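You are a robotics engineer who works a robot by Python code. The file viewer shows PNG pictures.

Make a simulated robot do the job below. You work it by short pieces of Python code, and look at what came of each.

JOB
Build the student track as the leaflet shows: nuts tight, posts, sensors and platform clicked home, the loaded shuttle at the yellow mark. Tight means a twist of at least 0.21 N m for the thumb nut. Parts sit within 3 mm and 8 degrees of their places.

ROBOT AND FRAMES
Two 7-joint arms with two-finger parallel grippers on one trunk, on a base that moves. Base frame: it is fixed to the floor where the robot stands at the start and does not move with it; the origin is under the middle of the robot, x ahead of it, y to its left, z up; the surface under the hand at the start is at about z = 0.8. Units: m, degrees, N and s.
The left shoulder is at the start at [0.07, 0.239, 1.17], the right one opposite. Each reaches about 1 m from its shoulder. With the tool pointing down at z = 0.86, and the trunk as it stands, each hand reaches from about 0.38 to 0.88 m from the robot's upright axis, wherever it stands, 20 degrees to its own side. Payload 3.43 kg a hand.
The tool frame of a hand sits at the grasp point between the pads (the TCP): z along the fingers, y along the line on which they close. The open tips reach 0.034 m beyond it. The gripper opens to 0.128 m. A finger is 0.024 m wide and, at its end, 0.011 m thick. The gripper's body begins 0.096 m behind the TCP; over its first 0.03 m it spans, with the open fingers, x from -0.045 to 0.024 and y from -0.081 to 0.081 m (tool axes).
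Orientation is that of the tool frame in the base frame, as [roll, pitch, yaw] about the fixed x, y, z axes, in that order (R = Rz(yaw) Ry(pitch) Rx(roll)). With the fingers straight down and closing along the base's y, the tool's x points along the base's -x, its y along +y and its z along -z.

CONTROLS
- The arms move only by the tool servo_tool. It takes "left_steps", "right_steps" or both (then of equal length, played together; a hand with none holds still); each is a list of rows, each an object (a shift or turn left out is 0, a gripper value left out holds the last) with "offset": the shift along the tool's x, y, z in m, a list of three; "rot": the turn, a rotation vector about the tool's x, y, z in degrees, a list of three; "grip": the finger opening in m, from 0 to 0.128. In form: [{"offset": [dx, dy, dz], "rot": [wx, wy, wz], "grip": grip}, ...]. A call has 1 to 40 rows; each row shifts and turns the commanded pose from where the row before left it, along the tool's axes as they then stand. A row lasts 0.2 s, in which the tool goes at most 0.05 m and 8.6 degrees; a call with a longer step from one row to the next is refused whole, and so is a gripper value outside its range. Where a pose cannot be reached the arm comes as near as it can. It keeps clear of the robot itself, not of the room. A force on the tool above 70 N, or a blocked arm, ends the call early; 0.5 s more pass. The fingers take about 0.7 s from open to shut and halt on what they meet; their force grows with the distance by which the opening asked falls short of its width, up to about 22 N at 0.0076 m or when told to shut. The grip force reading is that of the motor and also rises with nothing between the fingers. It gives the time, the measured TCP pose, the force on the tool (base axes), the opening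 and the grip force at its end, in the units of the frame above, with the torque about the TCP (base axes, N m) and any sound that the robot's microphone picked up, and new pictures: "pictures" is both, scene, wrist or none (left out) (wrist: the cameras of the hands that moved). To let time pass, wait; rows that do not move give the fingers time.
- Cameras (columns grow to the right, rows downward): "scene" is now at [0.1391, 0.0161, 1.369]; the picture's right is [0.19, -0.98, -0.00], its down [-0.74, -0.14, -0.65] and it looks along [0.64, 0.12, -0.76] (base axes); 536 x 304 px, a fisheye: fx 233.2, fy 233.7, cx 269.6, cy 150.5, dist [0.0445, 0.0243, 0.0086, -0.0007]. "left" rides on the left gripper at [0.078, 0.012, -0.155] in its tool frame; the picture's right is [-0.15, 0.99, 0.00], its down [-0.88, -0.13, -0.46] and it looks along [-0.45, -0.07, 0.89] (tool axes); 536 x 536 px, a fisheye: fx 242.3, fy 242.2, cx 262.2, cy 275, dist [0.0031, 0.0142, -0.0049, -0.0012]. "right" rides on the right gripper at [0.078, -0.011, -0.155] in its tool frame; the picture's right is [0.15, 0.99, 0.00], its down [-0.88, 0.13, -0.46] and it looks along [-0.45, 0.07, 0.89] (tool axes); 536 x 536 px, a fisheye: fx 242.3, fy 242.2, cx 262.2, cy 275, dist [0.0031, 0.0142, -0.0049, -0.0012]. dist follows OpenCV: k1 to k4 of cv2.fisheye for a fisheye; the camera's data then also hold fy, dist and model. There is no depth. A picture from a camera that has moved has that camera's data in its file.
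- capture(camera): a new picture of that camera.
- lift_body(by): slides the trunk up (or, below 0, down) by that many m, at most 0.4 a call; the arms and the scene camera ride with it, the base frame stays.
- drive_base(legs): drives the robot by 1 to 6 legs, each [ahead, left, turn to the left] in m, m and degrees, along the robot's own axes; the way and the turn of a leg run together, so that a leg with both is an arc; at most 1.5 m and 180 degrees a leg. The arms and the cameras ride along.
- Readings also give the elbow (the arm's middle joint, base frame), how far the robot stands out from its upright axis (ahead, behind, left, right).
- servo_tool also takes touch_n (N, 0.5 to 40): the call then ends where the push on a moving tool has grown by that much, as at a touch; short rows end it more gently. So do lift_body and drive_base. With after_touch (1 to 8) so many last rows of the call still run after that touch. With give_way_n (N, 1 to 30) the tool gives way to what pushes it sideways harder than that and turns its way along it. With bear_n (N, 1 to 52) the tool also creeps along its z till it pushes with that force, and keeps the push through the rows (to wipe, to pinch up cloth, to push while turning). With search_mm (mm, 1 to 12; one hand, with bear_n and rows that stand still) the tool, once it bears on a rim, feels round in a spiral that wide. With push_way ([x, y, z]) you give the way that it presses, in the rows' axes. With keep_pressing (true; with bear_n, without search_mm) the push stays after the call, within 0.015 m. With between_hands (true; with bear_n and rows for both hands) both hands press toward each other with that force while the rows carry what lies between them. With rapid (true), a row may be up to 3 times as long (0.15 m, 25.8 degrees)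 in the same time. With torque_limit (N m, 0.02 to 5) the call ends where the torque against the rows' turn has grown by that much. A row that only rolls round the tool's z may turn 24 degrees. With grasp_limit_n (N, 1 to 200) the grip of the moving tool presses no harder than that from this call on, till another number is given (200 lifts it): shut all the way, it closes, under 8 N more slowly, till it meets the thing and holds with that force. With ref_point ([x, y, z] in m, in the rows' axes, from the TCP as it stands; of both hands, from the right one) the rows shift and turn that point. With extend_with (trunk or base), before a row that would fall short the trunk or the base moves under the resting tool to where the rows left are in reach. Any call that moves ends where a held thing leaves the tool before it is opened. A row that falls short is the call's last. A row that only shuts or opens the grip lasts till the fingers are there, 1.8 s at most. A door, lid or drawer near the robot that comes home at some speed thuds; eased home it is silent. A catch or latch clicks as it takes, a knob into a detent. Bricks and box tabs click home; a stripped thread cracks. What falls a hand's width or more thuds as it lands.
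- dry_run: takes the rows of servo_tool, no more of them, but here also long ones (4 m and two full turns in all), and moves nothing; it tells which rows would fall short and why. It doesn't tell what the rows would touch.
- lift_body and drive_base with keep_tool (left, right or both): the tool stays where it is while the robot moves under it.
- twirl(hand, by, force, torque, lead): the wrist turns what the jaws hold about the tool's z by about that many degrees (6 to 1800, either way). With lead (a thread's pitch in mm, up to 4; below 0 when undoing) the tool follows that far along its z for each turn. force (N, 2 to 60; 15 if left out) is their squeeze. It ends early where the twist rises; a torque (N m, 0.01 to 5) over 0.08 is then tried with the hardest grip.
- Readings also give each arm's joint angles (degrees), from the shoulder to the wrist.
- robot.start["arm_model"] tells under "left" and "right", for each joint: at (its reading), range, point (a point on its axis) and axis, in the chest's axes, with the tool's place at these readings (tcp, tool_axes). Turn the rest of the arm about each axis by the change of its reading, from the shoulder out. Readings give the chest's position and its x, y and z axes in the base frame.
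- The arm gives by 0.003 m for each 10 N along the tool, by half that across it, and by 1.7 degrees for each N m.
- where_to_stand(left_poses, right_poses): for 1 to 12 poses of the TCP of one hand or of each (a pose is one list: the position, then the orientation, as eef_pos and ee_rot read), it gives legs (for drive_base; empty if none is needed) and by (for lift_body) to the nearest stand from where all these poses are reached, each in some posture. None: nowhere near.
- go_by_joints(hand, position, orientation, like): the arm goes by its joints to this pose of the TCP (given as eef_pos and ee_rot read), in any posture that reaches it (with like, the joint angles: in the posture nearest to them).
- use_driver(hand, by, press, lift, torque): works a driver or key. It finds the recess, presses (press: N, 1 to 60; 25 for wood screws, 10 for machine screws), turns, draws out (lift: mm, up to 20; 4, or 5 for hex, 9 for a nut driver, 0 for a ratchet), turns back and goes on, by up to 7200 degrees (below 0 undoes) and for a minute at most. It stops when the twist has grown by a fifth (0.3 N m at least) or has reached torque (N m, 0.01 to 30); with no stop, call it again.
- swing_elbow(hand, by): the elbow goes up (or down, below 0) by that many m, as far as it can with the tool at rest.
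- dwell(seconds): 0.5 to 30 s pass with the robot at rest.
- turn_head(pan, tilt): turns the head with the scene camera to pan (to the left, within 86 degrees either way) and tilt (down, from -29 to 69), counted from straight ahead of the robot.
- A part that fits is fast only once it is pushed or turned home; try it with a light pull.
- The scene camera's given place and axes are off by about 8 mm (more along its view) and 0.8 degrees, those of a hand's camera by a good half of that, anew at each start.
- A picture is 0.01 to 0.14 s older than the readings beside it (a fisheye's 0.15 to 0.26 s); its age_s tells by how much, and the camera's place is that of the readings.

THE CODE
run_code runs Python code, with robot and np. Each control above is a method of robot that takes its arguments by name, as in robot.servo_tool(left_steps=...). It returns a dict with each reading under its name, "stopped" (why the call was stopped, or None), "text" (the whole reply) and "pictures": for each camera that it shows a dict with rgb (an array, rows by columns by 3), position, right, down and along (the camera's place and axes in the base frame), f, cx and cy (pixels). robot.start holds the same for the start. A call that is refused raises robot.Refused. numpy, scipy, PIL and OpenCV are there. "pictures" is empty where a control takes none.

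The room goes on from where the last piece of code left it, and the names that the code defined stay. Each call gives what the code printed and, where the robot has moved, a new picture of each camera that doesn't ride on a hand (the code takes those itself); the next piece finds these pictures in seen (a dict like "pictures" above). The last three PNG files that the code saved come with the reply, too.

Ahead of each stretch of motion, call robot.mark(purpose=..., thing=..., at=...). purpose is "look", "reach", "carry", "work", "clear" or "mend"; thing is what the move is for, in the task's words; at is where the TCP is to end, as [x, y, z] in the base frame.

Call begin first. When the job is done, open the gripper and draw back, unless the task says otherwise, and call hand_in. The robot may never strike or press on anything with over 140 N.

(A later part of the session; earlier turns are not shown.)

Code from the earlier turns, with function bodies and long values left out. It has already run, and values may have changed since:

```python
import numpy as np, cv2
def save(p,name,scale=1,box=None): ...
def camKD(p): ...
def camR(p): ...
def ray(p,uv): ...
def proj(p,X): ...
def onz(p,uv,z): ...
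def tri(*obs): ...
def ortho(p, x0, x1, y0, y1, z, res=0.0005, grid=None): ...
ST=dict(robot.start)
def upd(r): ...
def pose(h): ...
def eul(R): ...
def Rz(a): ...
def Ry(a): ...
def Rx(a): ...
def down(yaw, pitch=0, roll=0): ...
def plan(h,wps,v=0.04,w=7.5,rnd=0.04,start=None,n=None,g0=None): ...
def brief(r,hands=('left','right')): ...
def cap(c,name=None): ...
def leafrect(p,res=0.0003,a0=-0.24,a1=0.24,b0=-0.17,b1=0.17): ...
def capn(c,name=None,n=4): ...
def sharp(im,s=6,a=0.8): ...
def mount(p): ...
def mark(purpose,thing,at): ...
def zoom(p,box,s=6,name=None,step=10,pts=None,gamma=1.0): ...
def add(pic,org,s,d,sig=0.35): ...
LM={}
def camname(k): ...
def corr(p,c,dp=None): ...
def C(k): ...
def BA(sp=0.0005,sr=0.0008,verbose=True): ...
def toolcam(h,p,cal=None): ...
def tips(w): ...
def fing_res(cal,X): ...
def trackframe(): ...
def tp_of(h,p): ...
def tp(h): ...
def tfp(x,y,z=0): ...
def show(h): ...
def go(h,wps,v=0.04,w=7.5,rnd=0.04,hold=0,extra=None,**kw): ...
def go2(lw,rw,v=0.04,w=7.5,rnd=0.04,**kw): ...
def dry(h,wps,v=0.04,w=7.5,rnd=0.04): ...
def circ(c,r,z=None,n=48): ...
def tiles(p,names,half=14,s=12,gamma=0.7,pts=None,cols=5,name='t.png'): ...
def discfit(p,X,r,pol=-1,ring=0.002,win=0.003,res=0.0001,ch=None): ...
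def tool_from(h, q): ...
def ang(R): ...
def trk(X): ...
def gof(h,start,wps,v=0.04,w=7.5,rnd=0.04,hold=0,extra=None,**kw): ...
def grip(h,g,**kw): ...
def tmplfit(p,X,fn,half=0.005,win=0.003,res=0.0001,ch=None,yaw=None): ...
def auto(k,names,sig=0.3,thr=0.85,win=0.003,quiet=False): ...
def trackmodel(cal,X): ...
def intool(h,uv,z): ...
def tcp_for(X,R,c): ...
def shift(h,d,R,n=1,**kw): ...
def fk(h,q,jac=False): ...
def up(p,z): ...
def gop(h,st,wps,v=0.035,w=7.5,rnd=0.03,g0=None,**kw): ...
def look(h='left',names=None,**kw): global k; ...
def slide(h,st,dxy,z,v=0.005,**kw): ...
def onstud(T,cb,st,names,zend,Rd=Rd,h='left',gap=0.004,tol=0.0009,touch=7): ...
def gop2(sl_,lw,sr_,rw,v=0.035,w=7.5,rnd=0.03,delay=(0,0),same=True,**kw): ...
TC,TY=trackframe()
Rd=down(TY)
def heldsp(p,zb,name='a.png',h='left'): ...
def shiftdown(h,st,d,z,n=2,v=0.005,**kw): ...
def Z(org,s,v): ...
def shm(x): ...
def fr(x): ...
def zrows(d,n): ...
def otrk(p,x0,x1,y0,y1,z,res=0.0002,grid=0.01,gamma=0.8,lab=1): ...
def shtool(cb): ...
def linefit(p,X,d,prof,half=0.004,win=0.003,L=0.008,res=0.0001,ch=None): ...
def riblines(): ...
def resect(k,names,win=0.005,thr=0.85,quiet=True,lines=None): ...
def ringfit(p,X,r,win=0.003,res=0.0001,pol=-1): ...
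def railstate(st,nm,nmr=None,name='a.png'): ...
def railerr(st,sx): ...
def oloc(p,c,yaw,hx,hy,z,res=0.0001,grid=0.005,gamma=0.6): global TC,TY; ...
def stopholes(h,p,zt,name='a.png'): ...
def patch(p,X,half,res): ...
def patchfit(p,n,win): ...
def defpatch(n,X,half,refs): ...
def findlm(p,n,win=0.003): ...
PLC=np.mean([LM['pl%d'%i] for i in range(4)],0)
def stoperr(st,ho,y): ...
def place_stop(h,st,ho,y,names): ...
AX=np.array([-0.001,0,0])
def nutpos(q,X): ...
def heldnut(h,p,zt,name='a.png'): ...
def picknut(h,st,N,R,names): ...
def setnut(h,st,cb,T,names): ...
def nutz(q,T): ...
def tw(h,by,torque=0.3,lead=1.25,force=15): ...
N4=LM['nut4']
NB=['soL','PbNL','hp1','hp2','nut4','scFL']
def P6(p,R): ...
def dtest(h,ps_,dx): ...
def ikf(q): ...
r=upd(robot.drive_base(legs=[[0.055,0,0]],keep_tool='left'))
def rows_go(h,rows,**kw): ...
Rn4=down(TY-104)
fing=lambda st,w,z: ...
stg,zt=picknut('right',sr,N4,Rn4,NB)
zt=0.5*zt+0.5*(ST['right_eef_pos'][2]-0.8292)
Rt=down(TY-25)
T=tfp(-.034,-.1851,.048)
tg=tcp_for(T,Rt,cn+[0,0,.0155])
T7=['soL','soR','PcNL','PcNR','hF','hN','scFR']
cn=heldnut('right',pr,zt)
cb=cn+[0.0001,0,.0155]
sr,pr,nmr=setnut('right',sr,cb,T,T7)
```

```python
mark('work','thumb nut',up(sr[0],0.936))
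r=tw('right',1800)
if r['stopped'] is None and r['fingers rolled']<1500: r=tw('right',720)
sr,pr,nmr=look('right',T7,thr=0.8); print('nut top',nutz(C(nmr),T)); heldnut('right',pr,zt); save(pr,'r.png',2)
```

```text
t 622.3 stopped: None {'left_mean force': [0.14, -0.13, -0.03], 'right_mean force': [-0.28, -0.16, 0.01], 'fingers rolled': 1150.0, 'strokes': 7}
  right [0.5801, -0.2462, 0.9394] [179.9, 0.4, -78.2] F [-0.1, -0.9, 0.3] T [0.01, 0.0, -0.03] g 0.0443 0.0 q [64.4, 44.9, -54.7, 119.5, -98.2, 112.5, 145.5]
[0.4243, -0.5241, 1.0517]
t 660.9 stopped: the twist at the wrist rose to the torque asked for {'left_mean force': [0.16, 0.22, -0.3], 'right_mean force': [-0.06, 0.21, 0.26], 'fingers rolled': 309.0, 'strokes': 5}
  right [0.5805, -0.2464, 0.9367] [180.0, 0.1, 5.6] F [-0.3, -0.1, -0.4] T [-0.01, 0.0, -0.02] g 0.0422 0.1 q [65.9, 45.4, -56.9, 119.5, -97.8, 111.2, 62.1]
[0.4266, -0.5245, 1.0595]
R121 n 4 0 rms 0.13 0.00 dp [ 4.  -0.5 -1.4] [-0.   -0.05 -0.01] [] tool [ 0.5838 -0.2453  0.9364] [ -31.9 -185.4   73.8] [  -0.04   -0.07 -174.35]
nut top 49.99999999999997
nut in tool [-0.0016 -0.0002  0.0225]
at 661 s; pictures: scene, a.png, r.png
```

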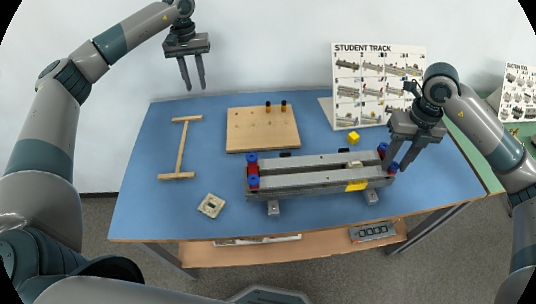

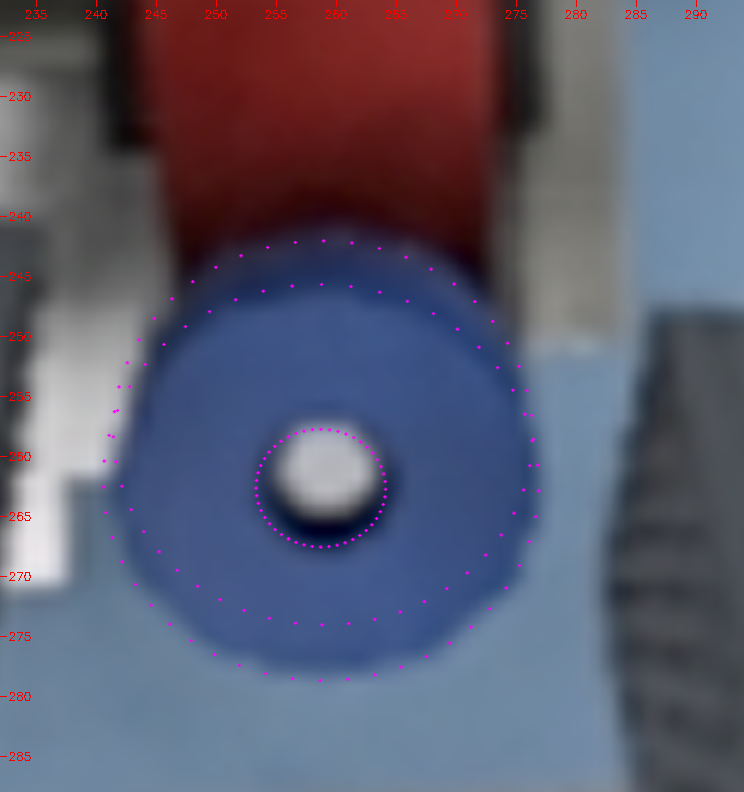

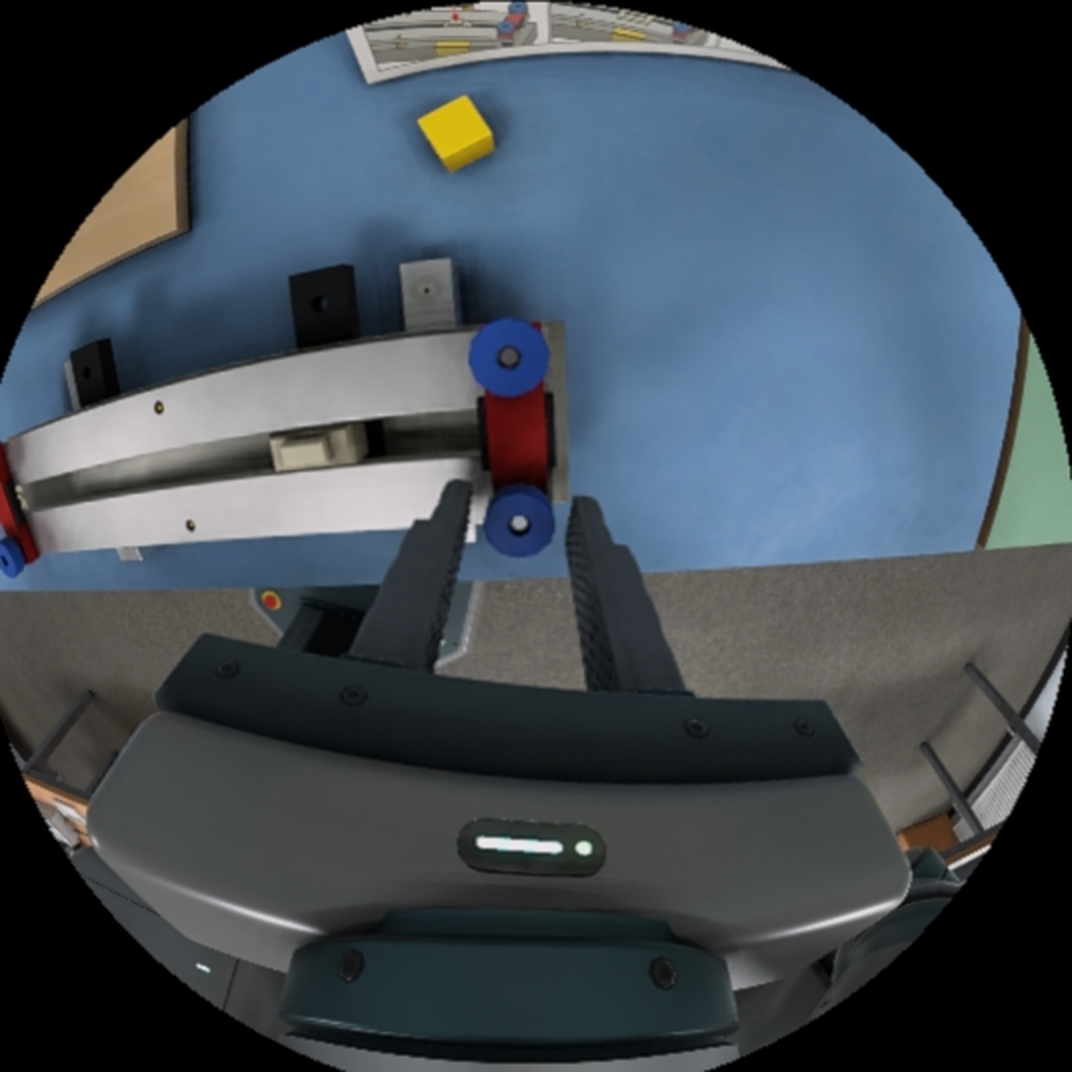

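```python
for n,ks in(('soL',['L2','L4','L5','R46','L63','L69','R22','R102','L87']),('soR',['L18','L19','L21','R46','R48','L53','L59','R121','R102','R49'])):
    obs=[]
    for kk in ks:
        q=dict(C(kk)); q['rgb']=(255*(q['rgb']/255.)**0.5).astype(np.uint8)
        uv,Y,s_=ringfit(q,LM[n]+[0,0,0.001],.0037,win=0.002); obs.append((q,uv))
    X,e_=tri(*obs); obs=[o for o,a in zip(obs,e_) if np.hypot(*a)<0.8]; X,e_=tri(*obs); print(n,len(obs),trk(X),np.abs(e_).max()); LM[n+'t']=X
save(np.vstack([np.hstack([oloc(C(kk),LM['soR'],TY,.028,.025,.8565,gamma=0.4) for kk in('R121','L59','R48')]),np.hstack([oloc(C(kk),LM['soL'],TY,.028,.025,.8565,gamma=0.4) for kk in('R102','L69','L5')])]),'a.png')
CU=np.array([0.760,-0.165,0.826])
save(np.hstack([oloc(C(kk),CU,TY,.035,.03,.826,res=0.00015,gamma=1) for kk in('R121','L59','R32','R102')]),'b.png')
save(np.hstack([oloc(C(kk),PLC,TY,.05,.05,.8045,res=0.0002,gamma=1.3) for kk in('L4','L87','L15')]),'c.png')
```

```text
soL 7 [67.5 90.3 -7.7] 0.5
soR 8 [ 67.8 -89.7  -7.5] 0.8
at 661 s; pictures: a.png, b.png, c.png
```

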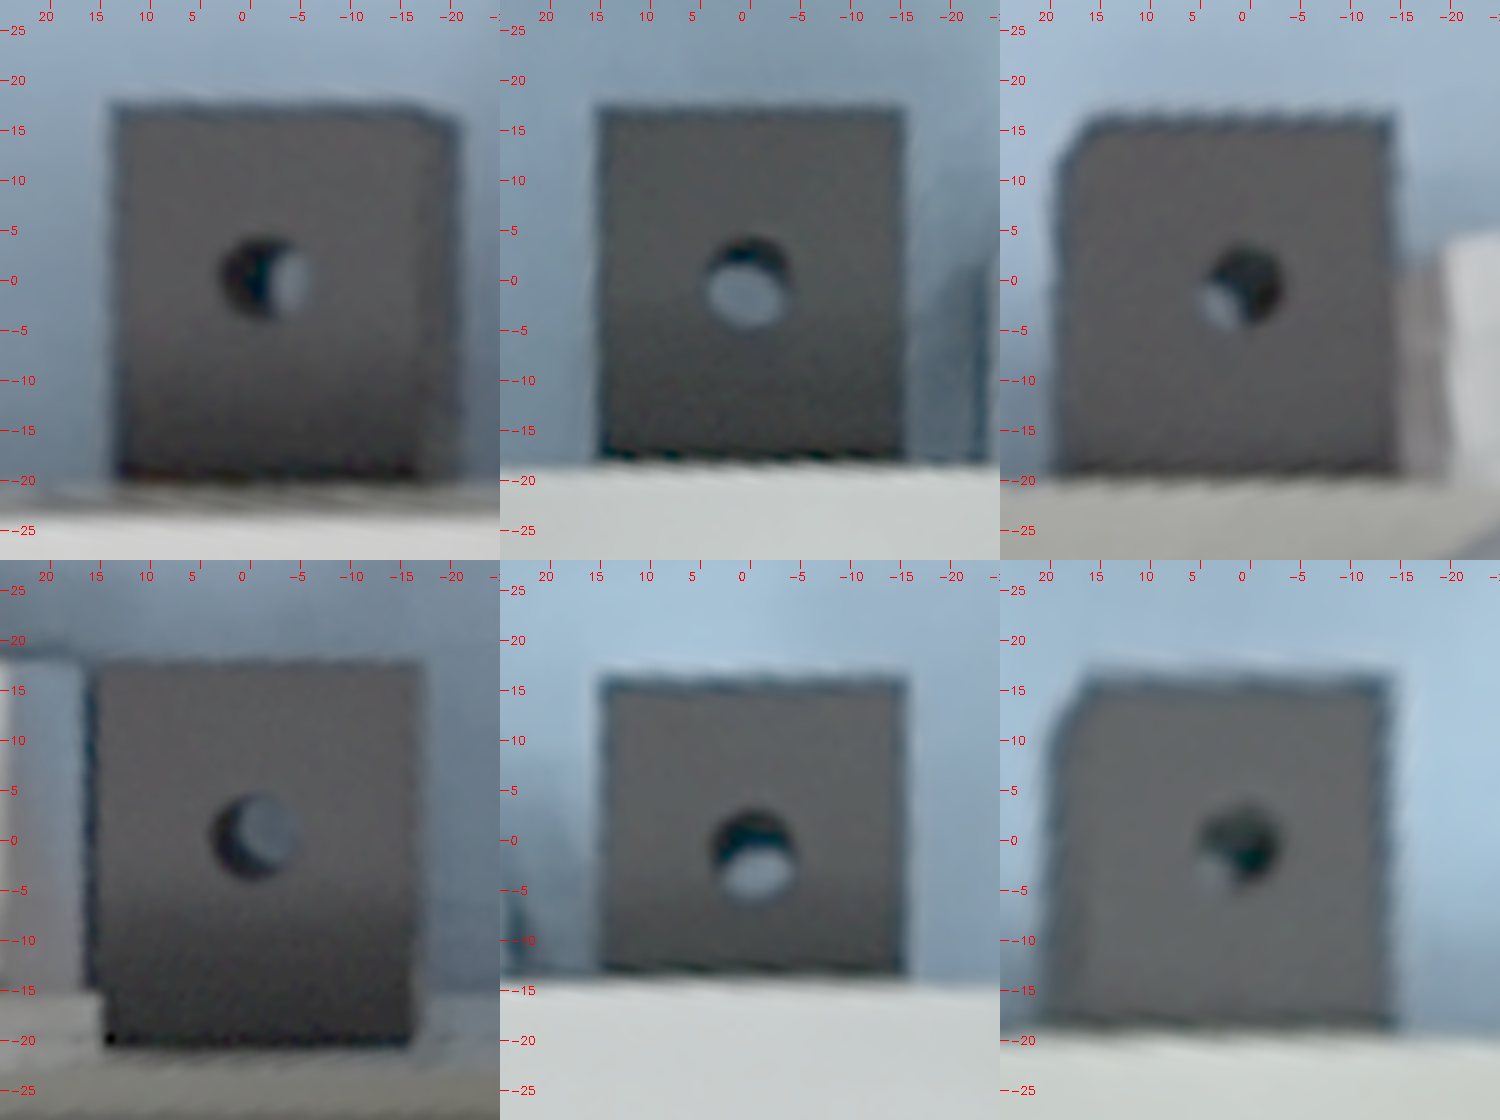

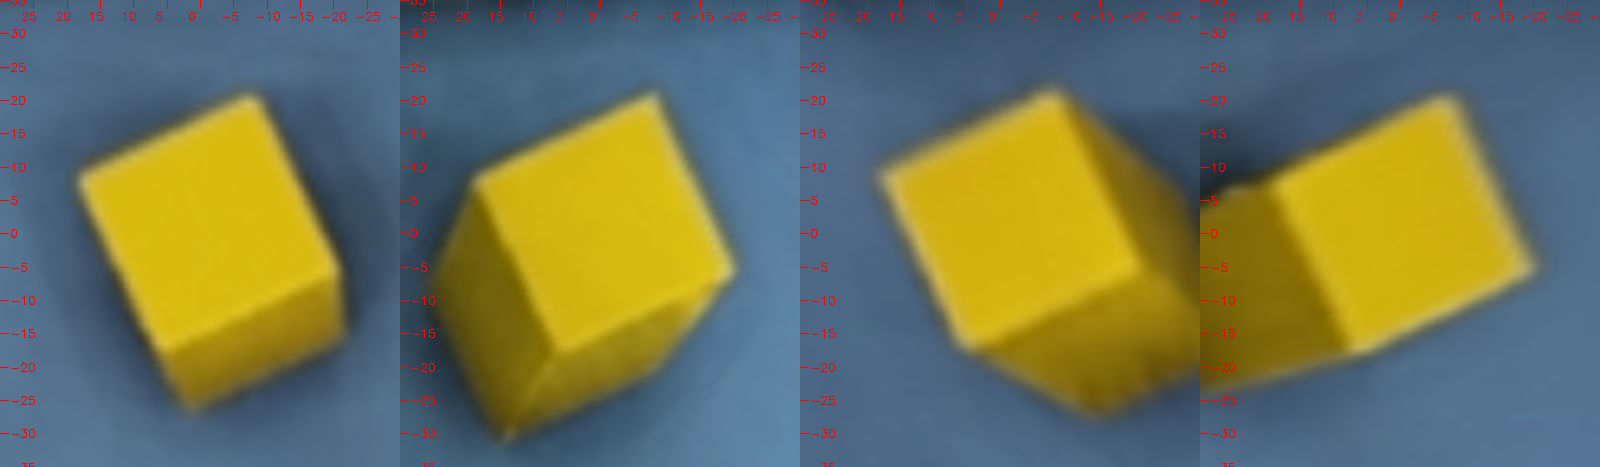

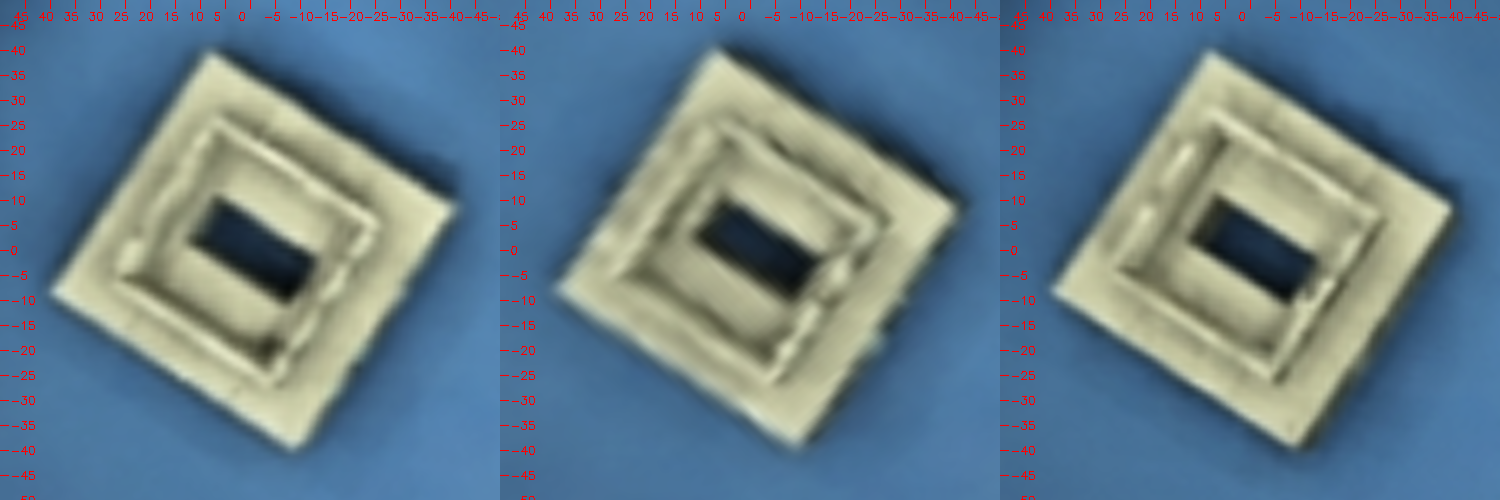

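```python
import inspect
ps=capn('scene','S_8'); pl=capn('left','L_8'); pr=capn('right','R_8')
from PIL import Image
Image.fromarray(ps['rgb']).resize((1608,912),Image.LANCZOS).save('s8.png')
Image.fromarray(pl['rgb']).resize((1072,1072),Image.LANCZOS).save('l8.png')
Image.fromarray(pr['rgb']).resize((1072,1072),Image.LANCZOS).save('r8.png')
print(LM.keys())
```

```text
dict_keys(['bFL', 'bFR', 'bNL', 'bNR', 'gFL', 'gFR', 'gNL', 'gNR', 'nut1', 'nut2', 'nut3', 'nut4', 'pF', 'pN', 'pl0', 'pl1', 'pl2', 'pl3', 'rA_f', 'rA_m', 'rA_n', 'rB_f', 'rB_m', 'rB_n', 'sL_f', 'sL_n', 'sR_a', 'sR_b', 'scFL', 'scNL', 'scNR', 'soL', 'soR', 'sp1', 'sp2', 'sp3', 'sp4', 'tFL', 'tFR', 'tNL', 'tNR', 'yL', 'yR', 'po1', 'po2', 'se1', 'se2', 'qF', 'qN', 'scFR', 'hF', 'Ppl', 'PcNL', 'PcNR', 'Prk', 'hN', 'PbNL', 'Pcu', 'hp1', 'hp2', 'soLt', 'soRt'])
at 661 s; pictures: s8.png, l8.png, r8.png
```

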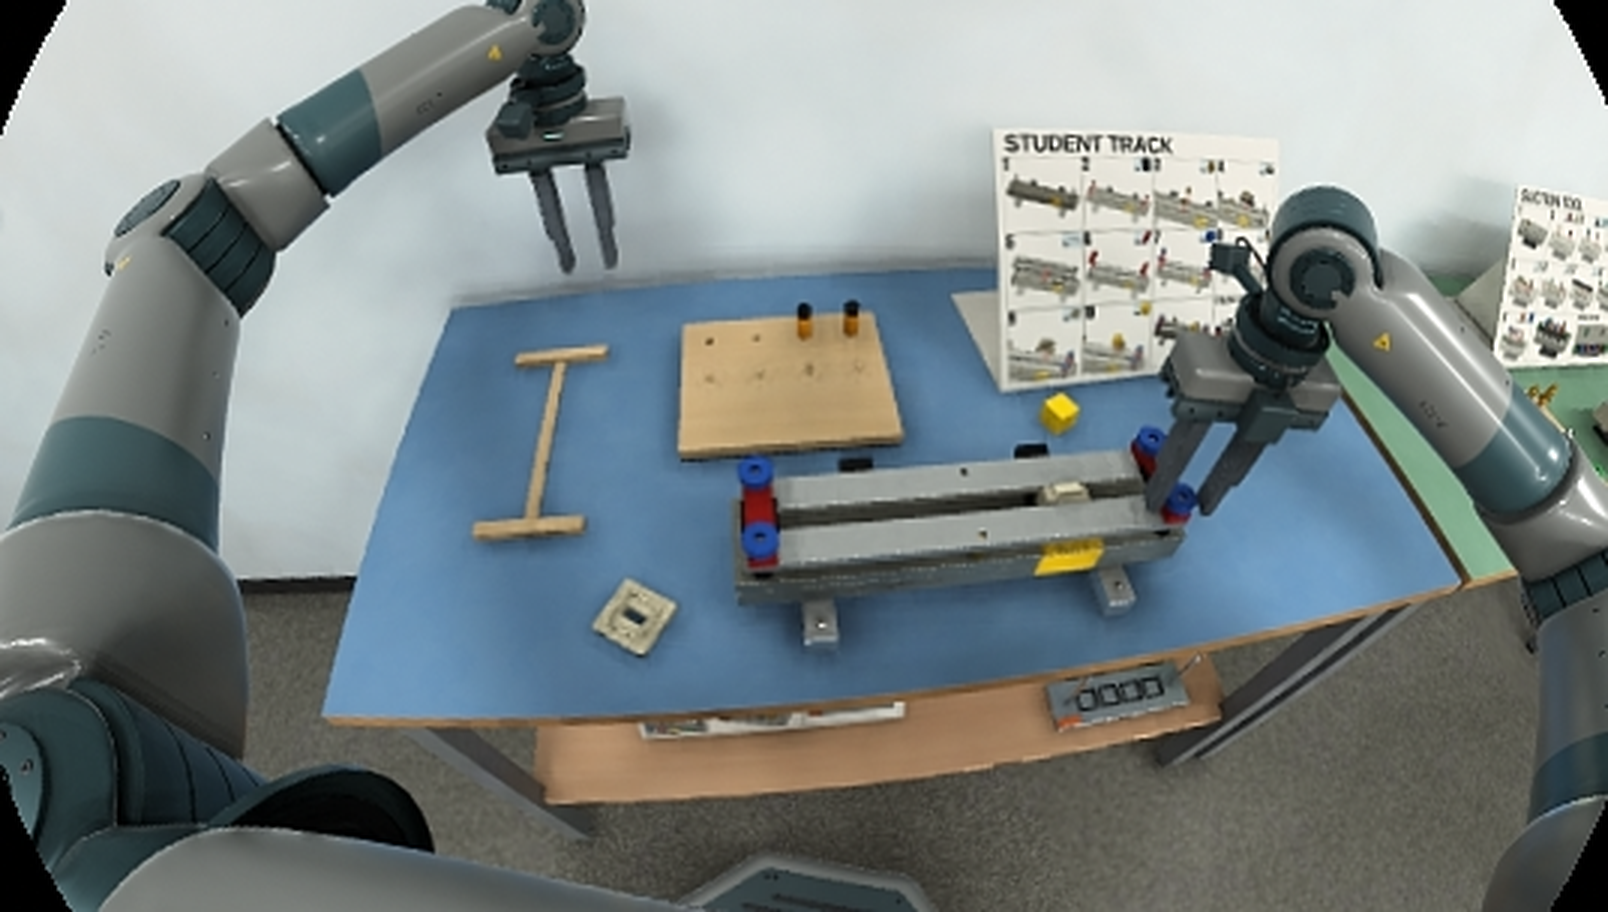

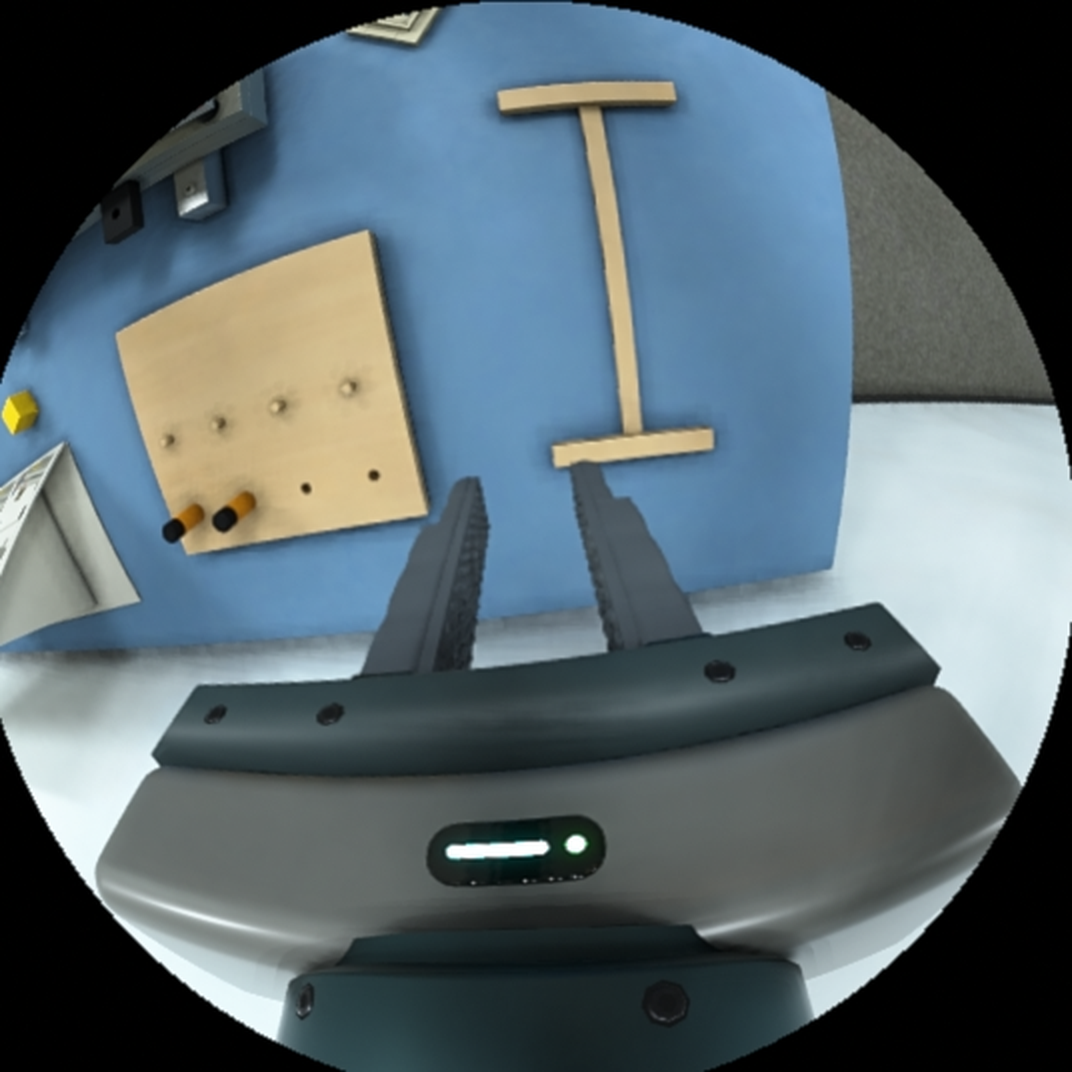

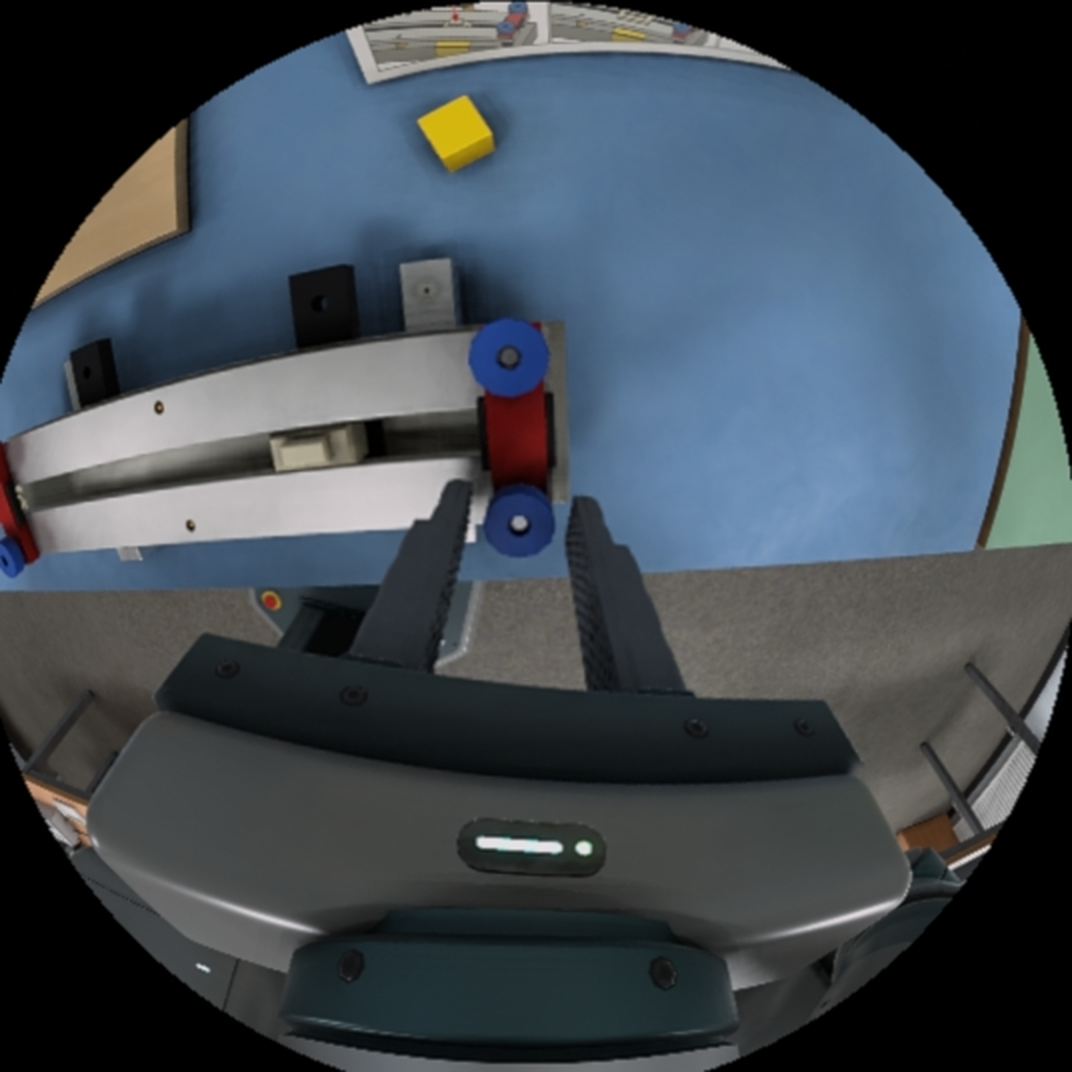

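```python
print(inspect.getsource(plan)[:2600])
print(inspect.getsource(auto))
sr,p,nmR=look('right',['soL','soR','PcNL','PcNR','hF','hN','scFR','Prk','Pcu'],thr=0.7)
stl,p2,nmL=look('left',['soL','PbNL','hp1','hp2','Prk','scFL'],thr=0.7)
c=C(nmR)
a=oloc(c,(0.762,-0.1655,0),TY+26,0.03,0.03,0.826,res=0.0001)
b=otrk(c,-0.03,0.03,-0.12,-0.06,0.895,res=0.0001,grid=0.005)
save(np.hstack([a,b]),'a.png')
print({k:np.round(v,4) for k,v in LM.items() if k in('soLt','soRt','se1','se2','hp1','hp2','po1','po2')})
```

```text
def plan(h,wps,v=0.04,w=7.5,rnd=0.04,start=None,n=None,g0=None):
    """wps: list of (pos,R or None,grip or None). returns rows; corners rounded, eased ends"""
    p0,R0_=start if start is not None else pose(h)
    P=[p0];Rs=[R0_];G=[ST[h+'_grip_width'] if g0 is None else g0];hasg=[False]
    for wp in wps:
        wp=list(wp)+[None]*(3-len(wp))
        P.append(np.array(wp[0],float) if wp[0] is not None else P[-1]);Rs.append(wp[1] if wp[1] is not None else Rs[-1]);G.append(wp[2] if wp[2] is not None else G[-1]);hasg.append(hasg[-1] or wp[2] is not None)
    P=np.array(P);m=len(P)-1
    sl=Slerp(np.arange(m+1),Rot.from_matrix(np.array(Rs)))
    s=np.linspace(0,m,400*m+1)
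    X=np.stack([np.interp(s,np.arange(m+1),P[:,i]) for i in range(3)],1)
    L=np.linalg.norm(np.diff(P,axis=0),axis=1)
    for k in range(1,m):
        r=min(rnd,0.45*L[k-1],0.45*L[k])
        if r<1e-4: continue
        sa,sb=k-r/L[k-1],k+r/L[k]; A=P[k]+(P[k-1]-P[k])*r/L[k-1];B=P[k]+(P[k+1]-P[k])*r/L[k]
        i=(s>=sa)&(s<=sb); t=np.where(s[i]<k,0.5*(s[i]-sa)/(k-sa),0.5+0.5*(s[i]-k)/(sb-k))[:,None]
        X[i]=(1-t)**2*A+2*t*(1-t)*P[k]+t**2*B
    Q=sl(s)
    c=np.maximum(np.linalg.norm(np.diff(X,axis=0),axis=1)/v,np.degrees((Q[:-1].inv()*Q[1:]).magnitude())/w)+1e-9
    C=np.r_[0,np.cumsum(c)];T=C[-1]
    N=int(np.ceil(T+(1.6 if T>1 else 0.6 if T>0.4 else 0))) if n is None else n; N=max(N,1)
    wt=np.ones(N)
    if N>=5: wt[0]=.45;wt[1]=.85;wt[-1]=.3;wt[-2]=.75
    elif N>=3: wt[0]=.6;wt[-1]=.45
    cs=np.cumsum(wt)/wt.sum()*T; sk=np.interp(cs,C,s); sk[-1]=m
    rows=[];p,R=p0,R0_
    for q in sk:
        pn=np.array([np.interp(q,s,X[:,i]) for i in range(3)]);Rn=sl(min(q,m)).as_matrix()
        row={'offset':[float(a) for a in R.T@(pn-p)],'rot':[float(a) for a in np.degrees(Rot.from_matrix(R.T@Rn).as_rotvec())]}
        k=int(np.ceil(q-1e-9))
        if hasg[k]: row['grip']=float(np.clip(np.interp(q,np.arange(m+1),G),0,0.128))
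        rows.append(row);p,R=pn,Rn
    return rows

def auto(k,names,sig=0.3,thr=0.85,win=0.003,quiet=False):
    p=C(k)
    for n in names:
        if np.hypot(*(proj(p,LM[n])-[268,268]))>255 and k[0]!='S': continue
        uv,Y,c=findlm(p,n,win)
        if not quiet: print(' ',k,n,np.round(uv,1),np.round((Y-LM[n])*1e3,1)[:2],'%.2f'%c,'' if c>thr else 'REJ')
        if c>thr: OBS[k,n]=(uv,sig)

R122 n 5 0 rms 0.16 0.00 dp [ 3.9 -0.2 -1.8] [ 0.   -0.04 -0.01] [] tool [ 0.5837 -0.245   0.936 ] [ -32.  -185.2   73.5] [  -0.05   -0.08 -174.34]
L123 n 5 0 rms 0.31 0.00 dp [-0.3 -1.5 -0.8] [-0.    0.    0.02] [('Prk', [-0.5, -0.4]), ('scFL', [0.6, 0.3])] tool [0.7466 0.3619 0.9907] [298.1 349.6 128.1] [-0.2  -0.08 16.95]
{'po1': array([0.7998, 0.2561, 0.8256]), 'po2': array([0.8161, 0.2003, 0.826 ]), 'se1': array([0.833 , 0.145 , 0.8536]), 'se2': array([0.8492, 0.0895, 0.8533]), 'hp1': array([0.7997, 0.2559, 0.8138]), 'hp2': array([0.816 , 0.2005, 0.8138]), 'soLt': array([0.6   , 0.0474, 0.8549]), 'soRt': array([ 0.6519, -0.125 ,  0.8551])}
at 661 s; pictures: a.png
```

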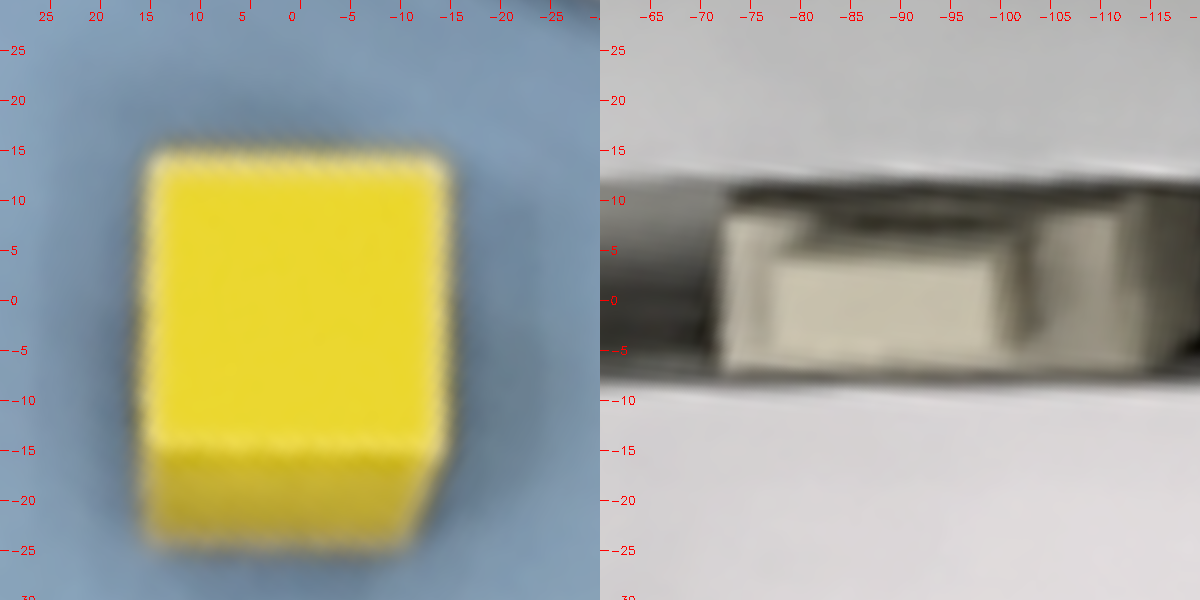

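```python
c=C(nmR); s=C('S_8')
for uv in [(185,42),(250,29),(320,27),(385,33)]:
    X=onz(c,np.array(uv,float),0.7975); print(uv,np.round(X,3),trk(X))
zoom(ps,(300,30,460,150),7,'a.png')
cl=C(nmL)
zoom(p2,(0,180,120,340),6,'b.png')
```

```text
(185, 42) [ 0.796 -0.1    0.798] [ 213.5 -107.3  -65.1]
(250, 29) [ 0.825 -0.174  0.797] [ 219.6 -185.8  -65.1]
(320, 27) [ 0.853 -0.252  0.798] [ 224.  -269.3  -65.1]
(385, 33) [ 0.886 -0.333  0.798] [ 232.  -356.4  -65.1]
at 661 s; pictures: a.png, b.png
```

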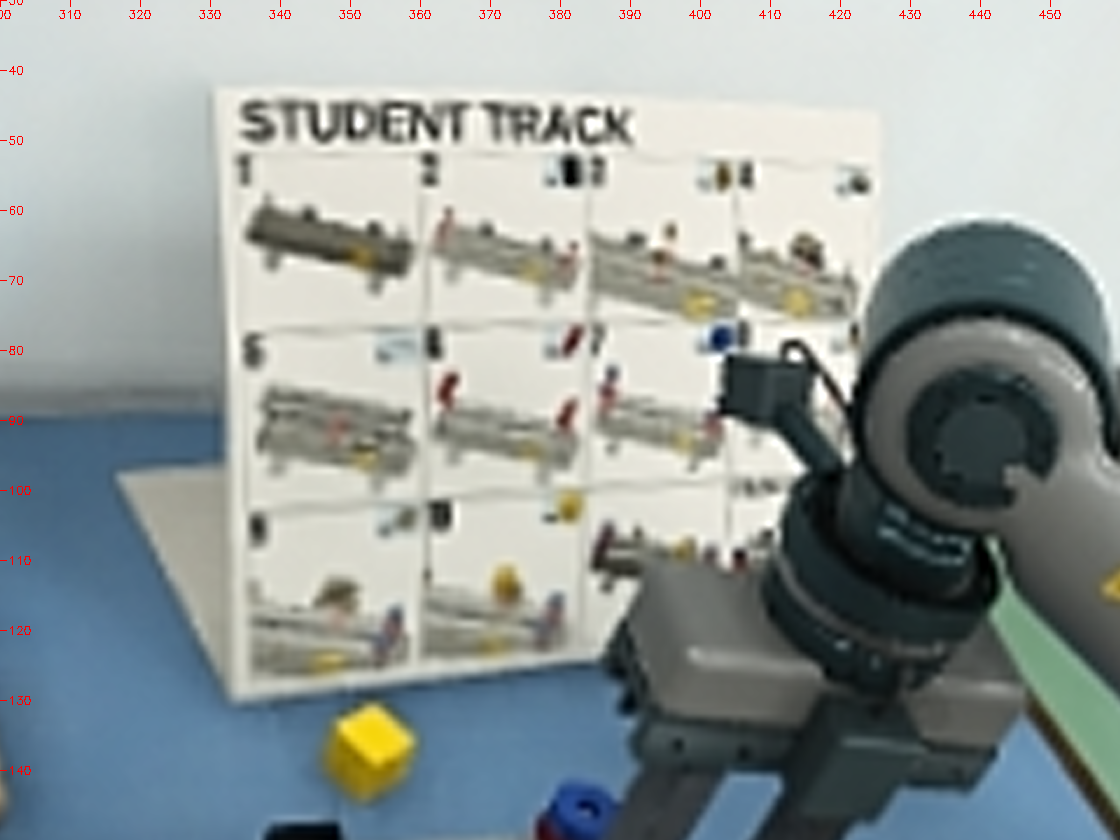

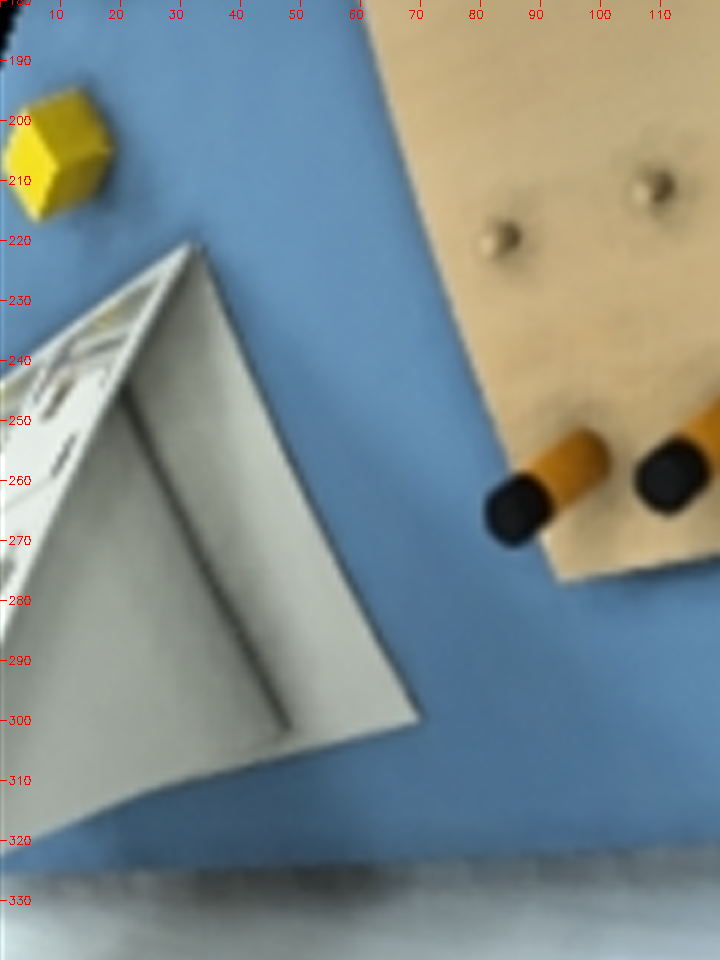

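```python
cl=C(nmL); s=C('S_8')
B=onz(cl,np.array([32,220.5]),0.7975); print('bottom-left',B,trk(B), onz(s,np.array([333.3,130.]),0.7975))
# left edge plane in left cam
d1=ray(cl,np.array([32,220.5]));d2=ray(cl,np.array([0.5,286.]));n=np.cross(d1,d2)
d=ray(s,np.array([330.8,42.5])); t=((cl['position']-s['position'])@n)/(d@n); T=s['position']+t*d
print('top-left',T,trk(T),'lean',np.degrees(np.arctan2(np.hypot(*(T-B)[:2]),(T-B)[2])))
```

```text
bottom-left [ 0.7977 -0.1023  0.7975] [ 214.  -109.8  -65.1] [ 0.7996 -0.0999  0.7975]
top-left [ 0.9397 -0.0464  1.0601] [366.1 -97.  197.5] lean 30.162363624614816
at 661 s; pictures: none, as the robot has not moved
```

```python
se1=LM['se1']; 
PK=up(tfp(0.125,-0.35),0.98)
lw=[(up(se1,0.96)+Rz(TY)@np.array([-0.003,0.03,0]),Rd,0.034),(up(se1,0.902),Rd,0.034)]
rw=[(up(sr[0],0.995),None,0.042),(up(PK,0.99)+ (sr[0]-PK)*[0.4,0.4,0],down(-110),0.044),(PK,down(-47.3),0.046)]
gop2(stl,lw,sr,rw,dry=True)
```

```text
21 every row is in reach
at 661 s; pictures: scene
```

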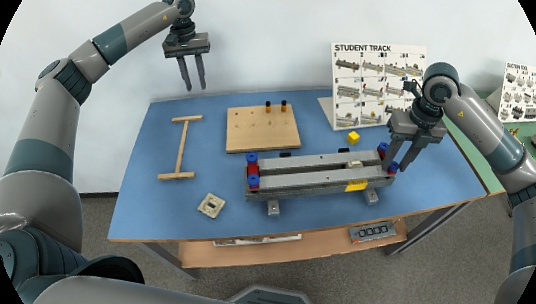

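```python
mark('reach','first sensor (right hand clears the last nut)',up(se1,0.902))
gop2(stl,lw,sr,rw)
BL=['soL','PbNL','hp1','hp2','Prk','scFL']
stl,p,nm=look('left',BL,thr=0.75)
c=C(nm)
for n_ in('se1','se2'):
    print(n_,trk(LM[n_]),[ (z,trk(discfit(c,up(LM[n_],z),0.0085)[1])) for z in (0.854,)])
u=proj(c,se1)
zoom(p,(int(u[0])-100,int(u[1])-60,int(u[0])+70,int(u[1])+60),6,'a.png',pts=np.vstack([proj(c,circ(LM[n_],0.0085,z,24)) for n_ in('se1','se2') for z in(0.8138,0.8536)]))
```

```text
t 666.3 stopped: None {"left joints allow a turn about the tool's z of": [40.0, -300.0], "right joints allow a turn about the tool's z of": [270.0, -70.0]}
  left [0.832, 0.1467, 0.9029] [179.9, 0.1, -163.4] F [-0.2, 0.2, 0.0] T [0.0, 0.02, 0.01] g 0.0342 0.2 q [84.4, 17.1, -81.9, 56.7, -98.2, 92.2, -124.3]
  right [0.7766, -0.359, 0.9834] [179.9, 0.0, 132.4] F [-1.2, 0.3, -0.4] T [0.0, 0.03, 0.03] g 0.0456 0.1 q [88.8, 41.6, -79.0, 72.7, -94.1, 99.3, -101.7]
L124 n 3 0 rms 0.09 0.00 dp [ 0.9 -0.4  0.3] [-0.   -0.01  0.  ] [] tool [0.8322 0.1449 0.9024] [317.9 117.2  39.8] [ 0.05 -0.06 16.61]
se1 [318.8 117.   -9. ] [(0.854, array([318.9, 117. ,  -8.6]))]
se2 [318.3  59.2  -9.3] [(0.854, array([319.1,  59. ,  -8.6]))]
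at 666 s; pictures: scene, a.png
```

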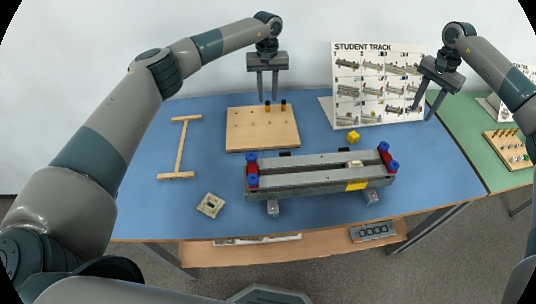

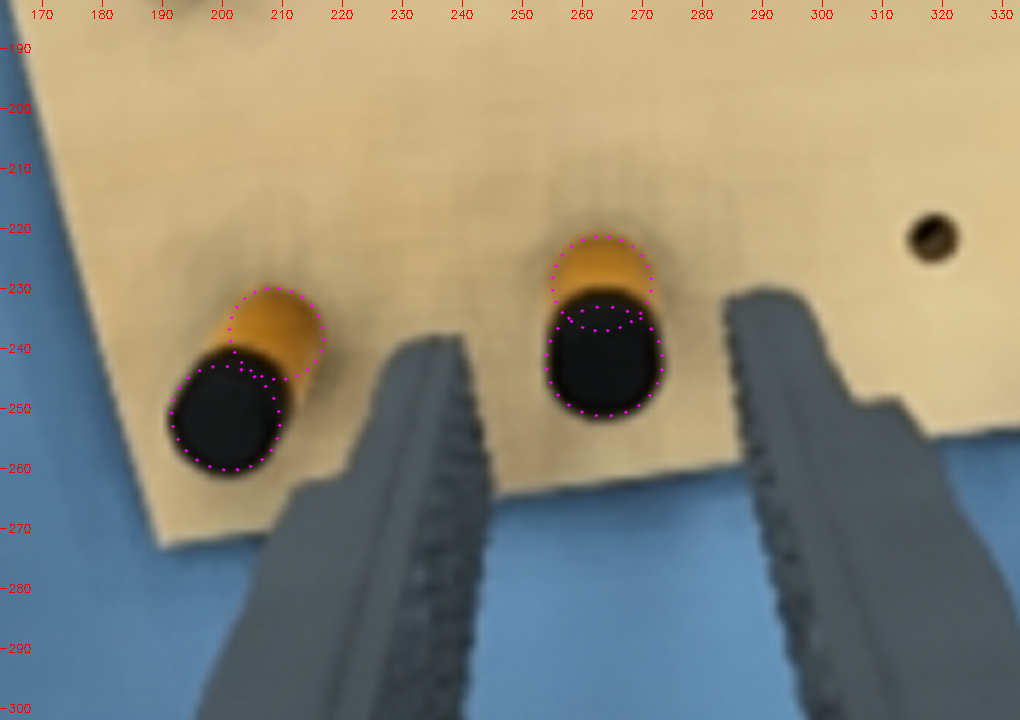

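```python
tg=up(se1,0.860)
mark('reach','first sensor',tg)
d=(tg-stl[0]); d[:2]*=0.7
gop('left',stl,[(stl[0]+d,Rd,0.030)],v=0.015)
grip('left',0.0,grasp_limit_n=200)
stl,p,nm=look('left',BL,thr=0.75)
c=C(nm)
cs=stl[1].T@(up(se1,0.8138)-stl[0]); print('sensor foot in tool',cs*1e3)
u=proj(c,se1)
zoom(p,(int(u[0])-70,int(u[1])-70,int(u[0])+70,int(u[1])+50),7,'a.png',pts=np.vstack([proj(c,circ(LM[n_],0.0085,z,24)) for n_ in('se1',) for z in(0.8138,0.8536)]))
```

```text
t 668.1 stopped: None {"left joints allow a turn about the tool's z of": [40.0, -300.0]}
  left [0.8323, 0.1462, 0.8601] [-179.8, -0.3, -163.3] F [-0.2, -0.6, 0.0] T [0.0, -0.01, 0.04] g 0.0305 0.0 q [81.4, 16.4, -82.8, 54.8, -99.3, 88.9, -125.4]
t 668.7 stopped: None {'left_mean force': [0.18, -0.15, 0.13], 'right_mean force': [-0.35, -0.18, -0.08], "left joints allow a turn about the tool's z of": [40.0, -300.0]}
  left [0.8328, 0.1462, 0.8601] [-179.9, -0.3, -163.3] F [-0.1, 0.6, 0.3] T [0.0, -0.01, -0.03] g 0.0171 22.2 q [81.5, 16.3, -82.8, 54.4, -99.3, 88.9, -125.6]
L125 n 2 0 rms 0.15 0.00 dp [-0.4 -1.6 -1.6] [-0.02  0.    0.  ] [] tool [0.8336 0.146  0.8587] [319.6 117.8  -3.9] [ 0.1   0.29 16.61]
sensor foot in tool [ 0.6015 -0.8933 44.8548]
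at 669 s; pictures: scene, a.png
```

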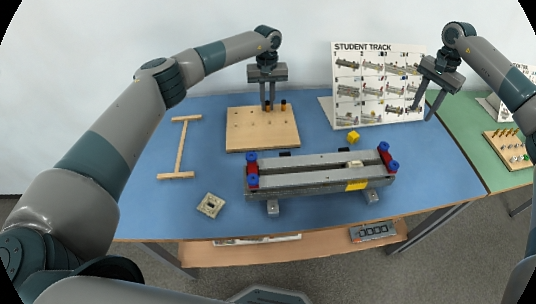

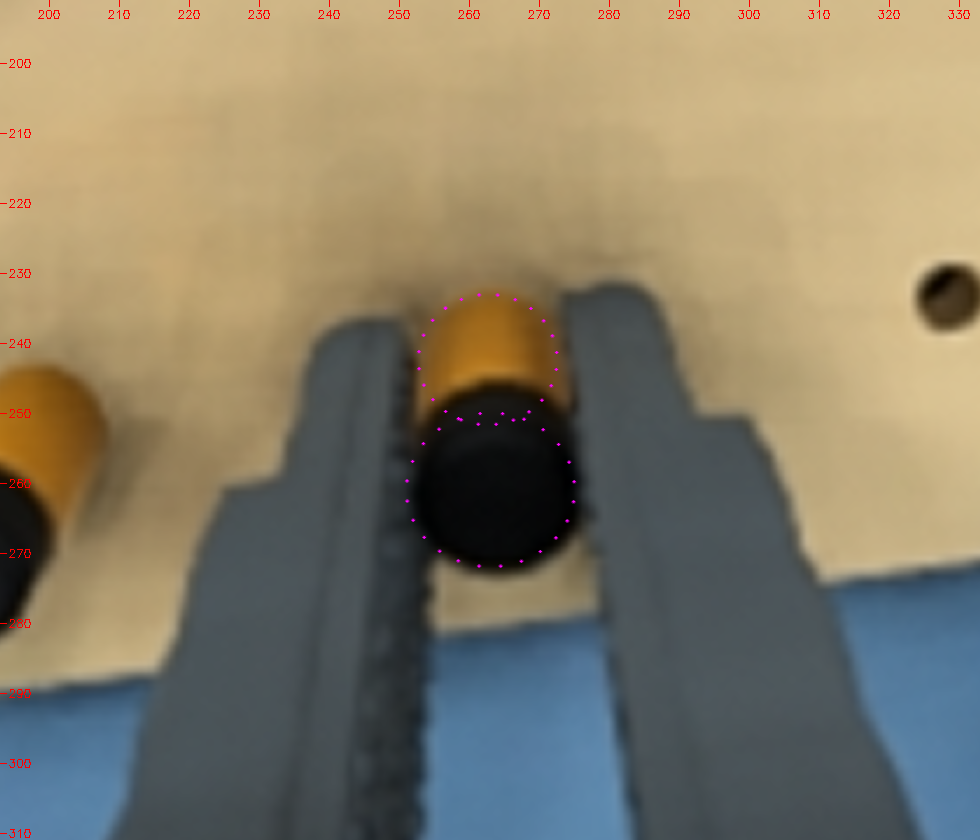

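```python
cs=np.array([0.0006,0.0,0.0455])
so=LM['soLt']
tg=tcp_for(up(so,0.855+0.019),Rd,cs)
mark('carry','first sensor to the left socket',tg)
gop('left',stl,[(up(stl[0],0.935),None),(up(tg,0.945),Rd),(tg,Rd)],v=0.03,rnd=0.025)
TL=['soL','soR','PcNL','PcNR','hF','hN','scFR','scFL','Ppl','Prk']
stl,p,nm=look('left',TL,thr=0.75)
c=C(nm)
foot=stl[0]+stl[1]@cs; print('foot',trk(foot),'socket',trk(so))
u=proj(c,so)
zoom(p,(int(u[0])-70,int(u[1])-50,int(u[0])+70,int(u[1])+70),7,'a.png',gamma=0.6,pts=np.vstack([proj(c,circ(so,0.004,None,12)),proj(c,circ(foot,0.009,None,24)),proj(c,circ(foot+[0,0,0.04],0.0085,None,24))]))
save(p,'b.png',2)
```

```text
t 671.8 stopped: None {"left joints allow a turn about the tool's z of": [90.0, -250.0]}
  left [0.5991, 0.0464, 0.922] [-179.9, 0.0, -163.2] F [0.1, -0.6, -0.1] T [0.02, -0.02, -0.04] g 0.017 22.2 q [82.3, 23.1, -81.7, 108.6, -95.5, 97.1, -78.6]
L126 n 9 0 rms 0.22 0.00 dp [ 0.5 -0.7  0.7] [-0.01 -0.02  0.04] [] tool [0.6008 0.0467 0.9211] [68.1 89.5 58.5] [ 0.03 -0.14 16.76]
foot [67.6 89.5 13. ] socket [67.5 90.3 -7.7]
at 672 s; pictures: scene, a.png, b.png
```

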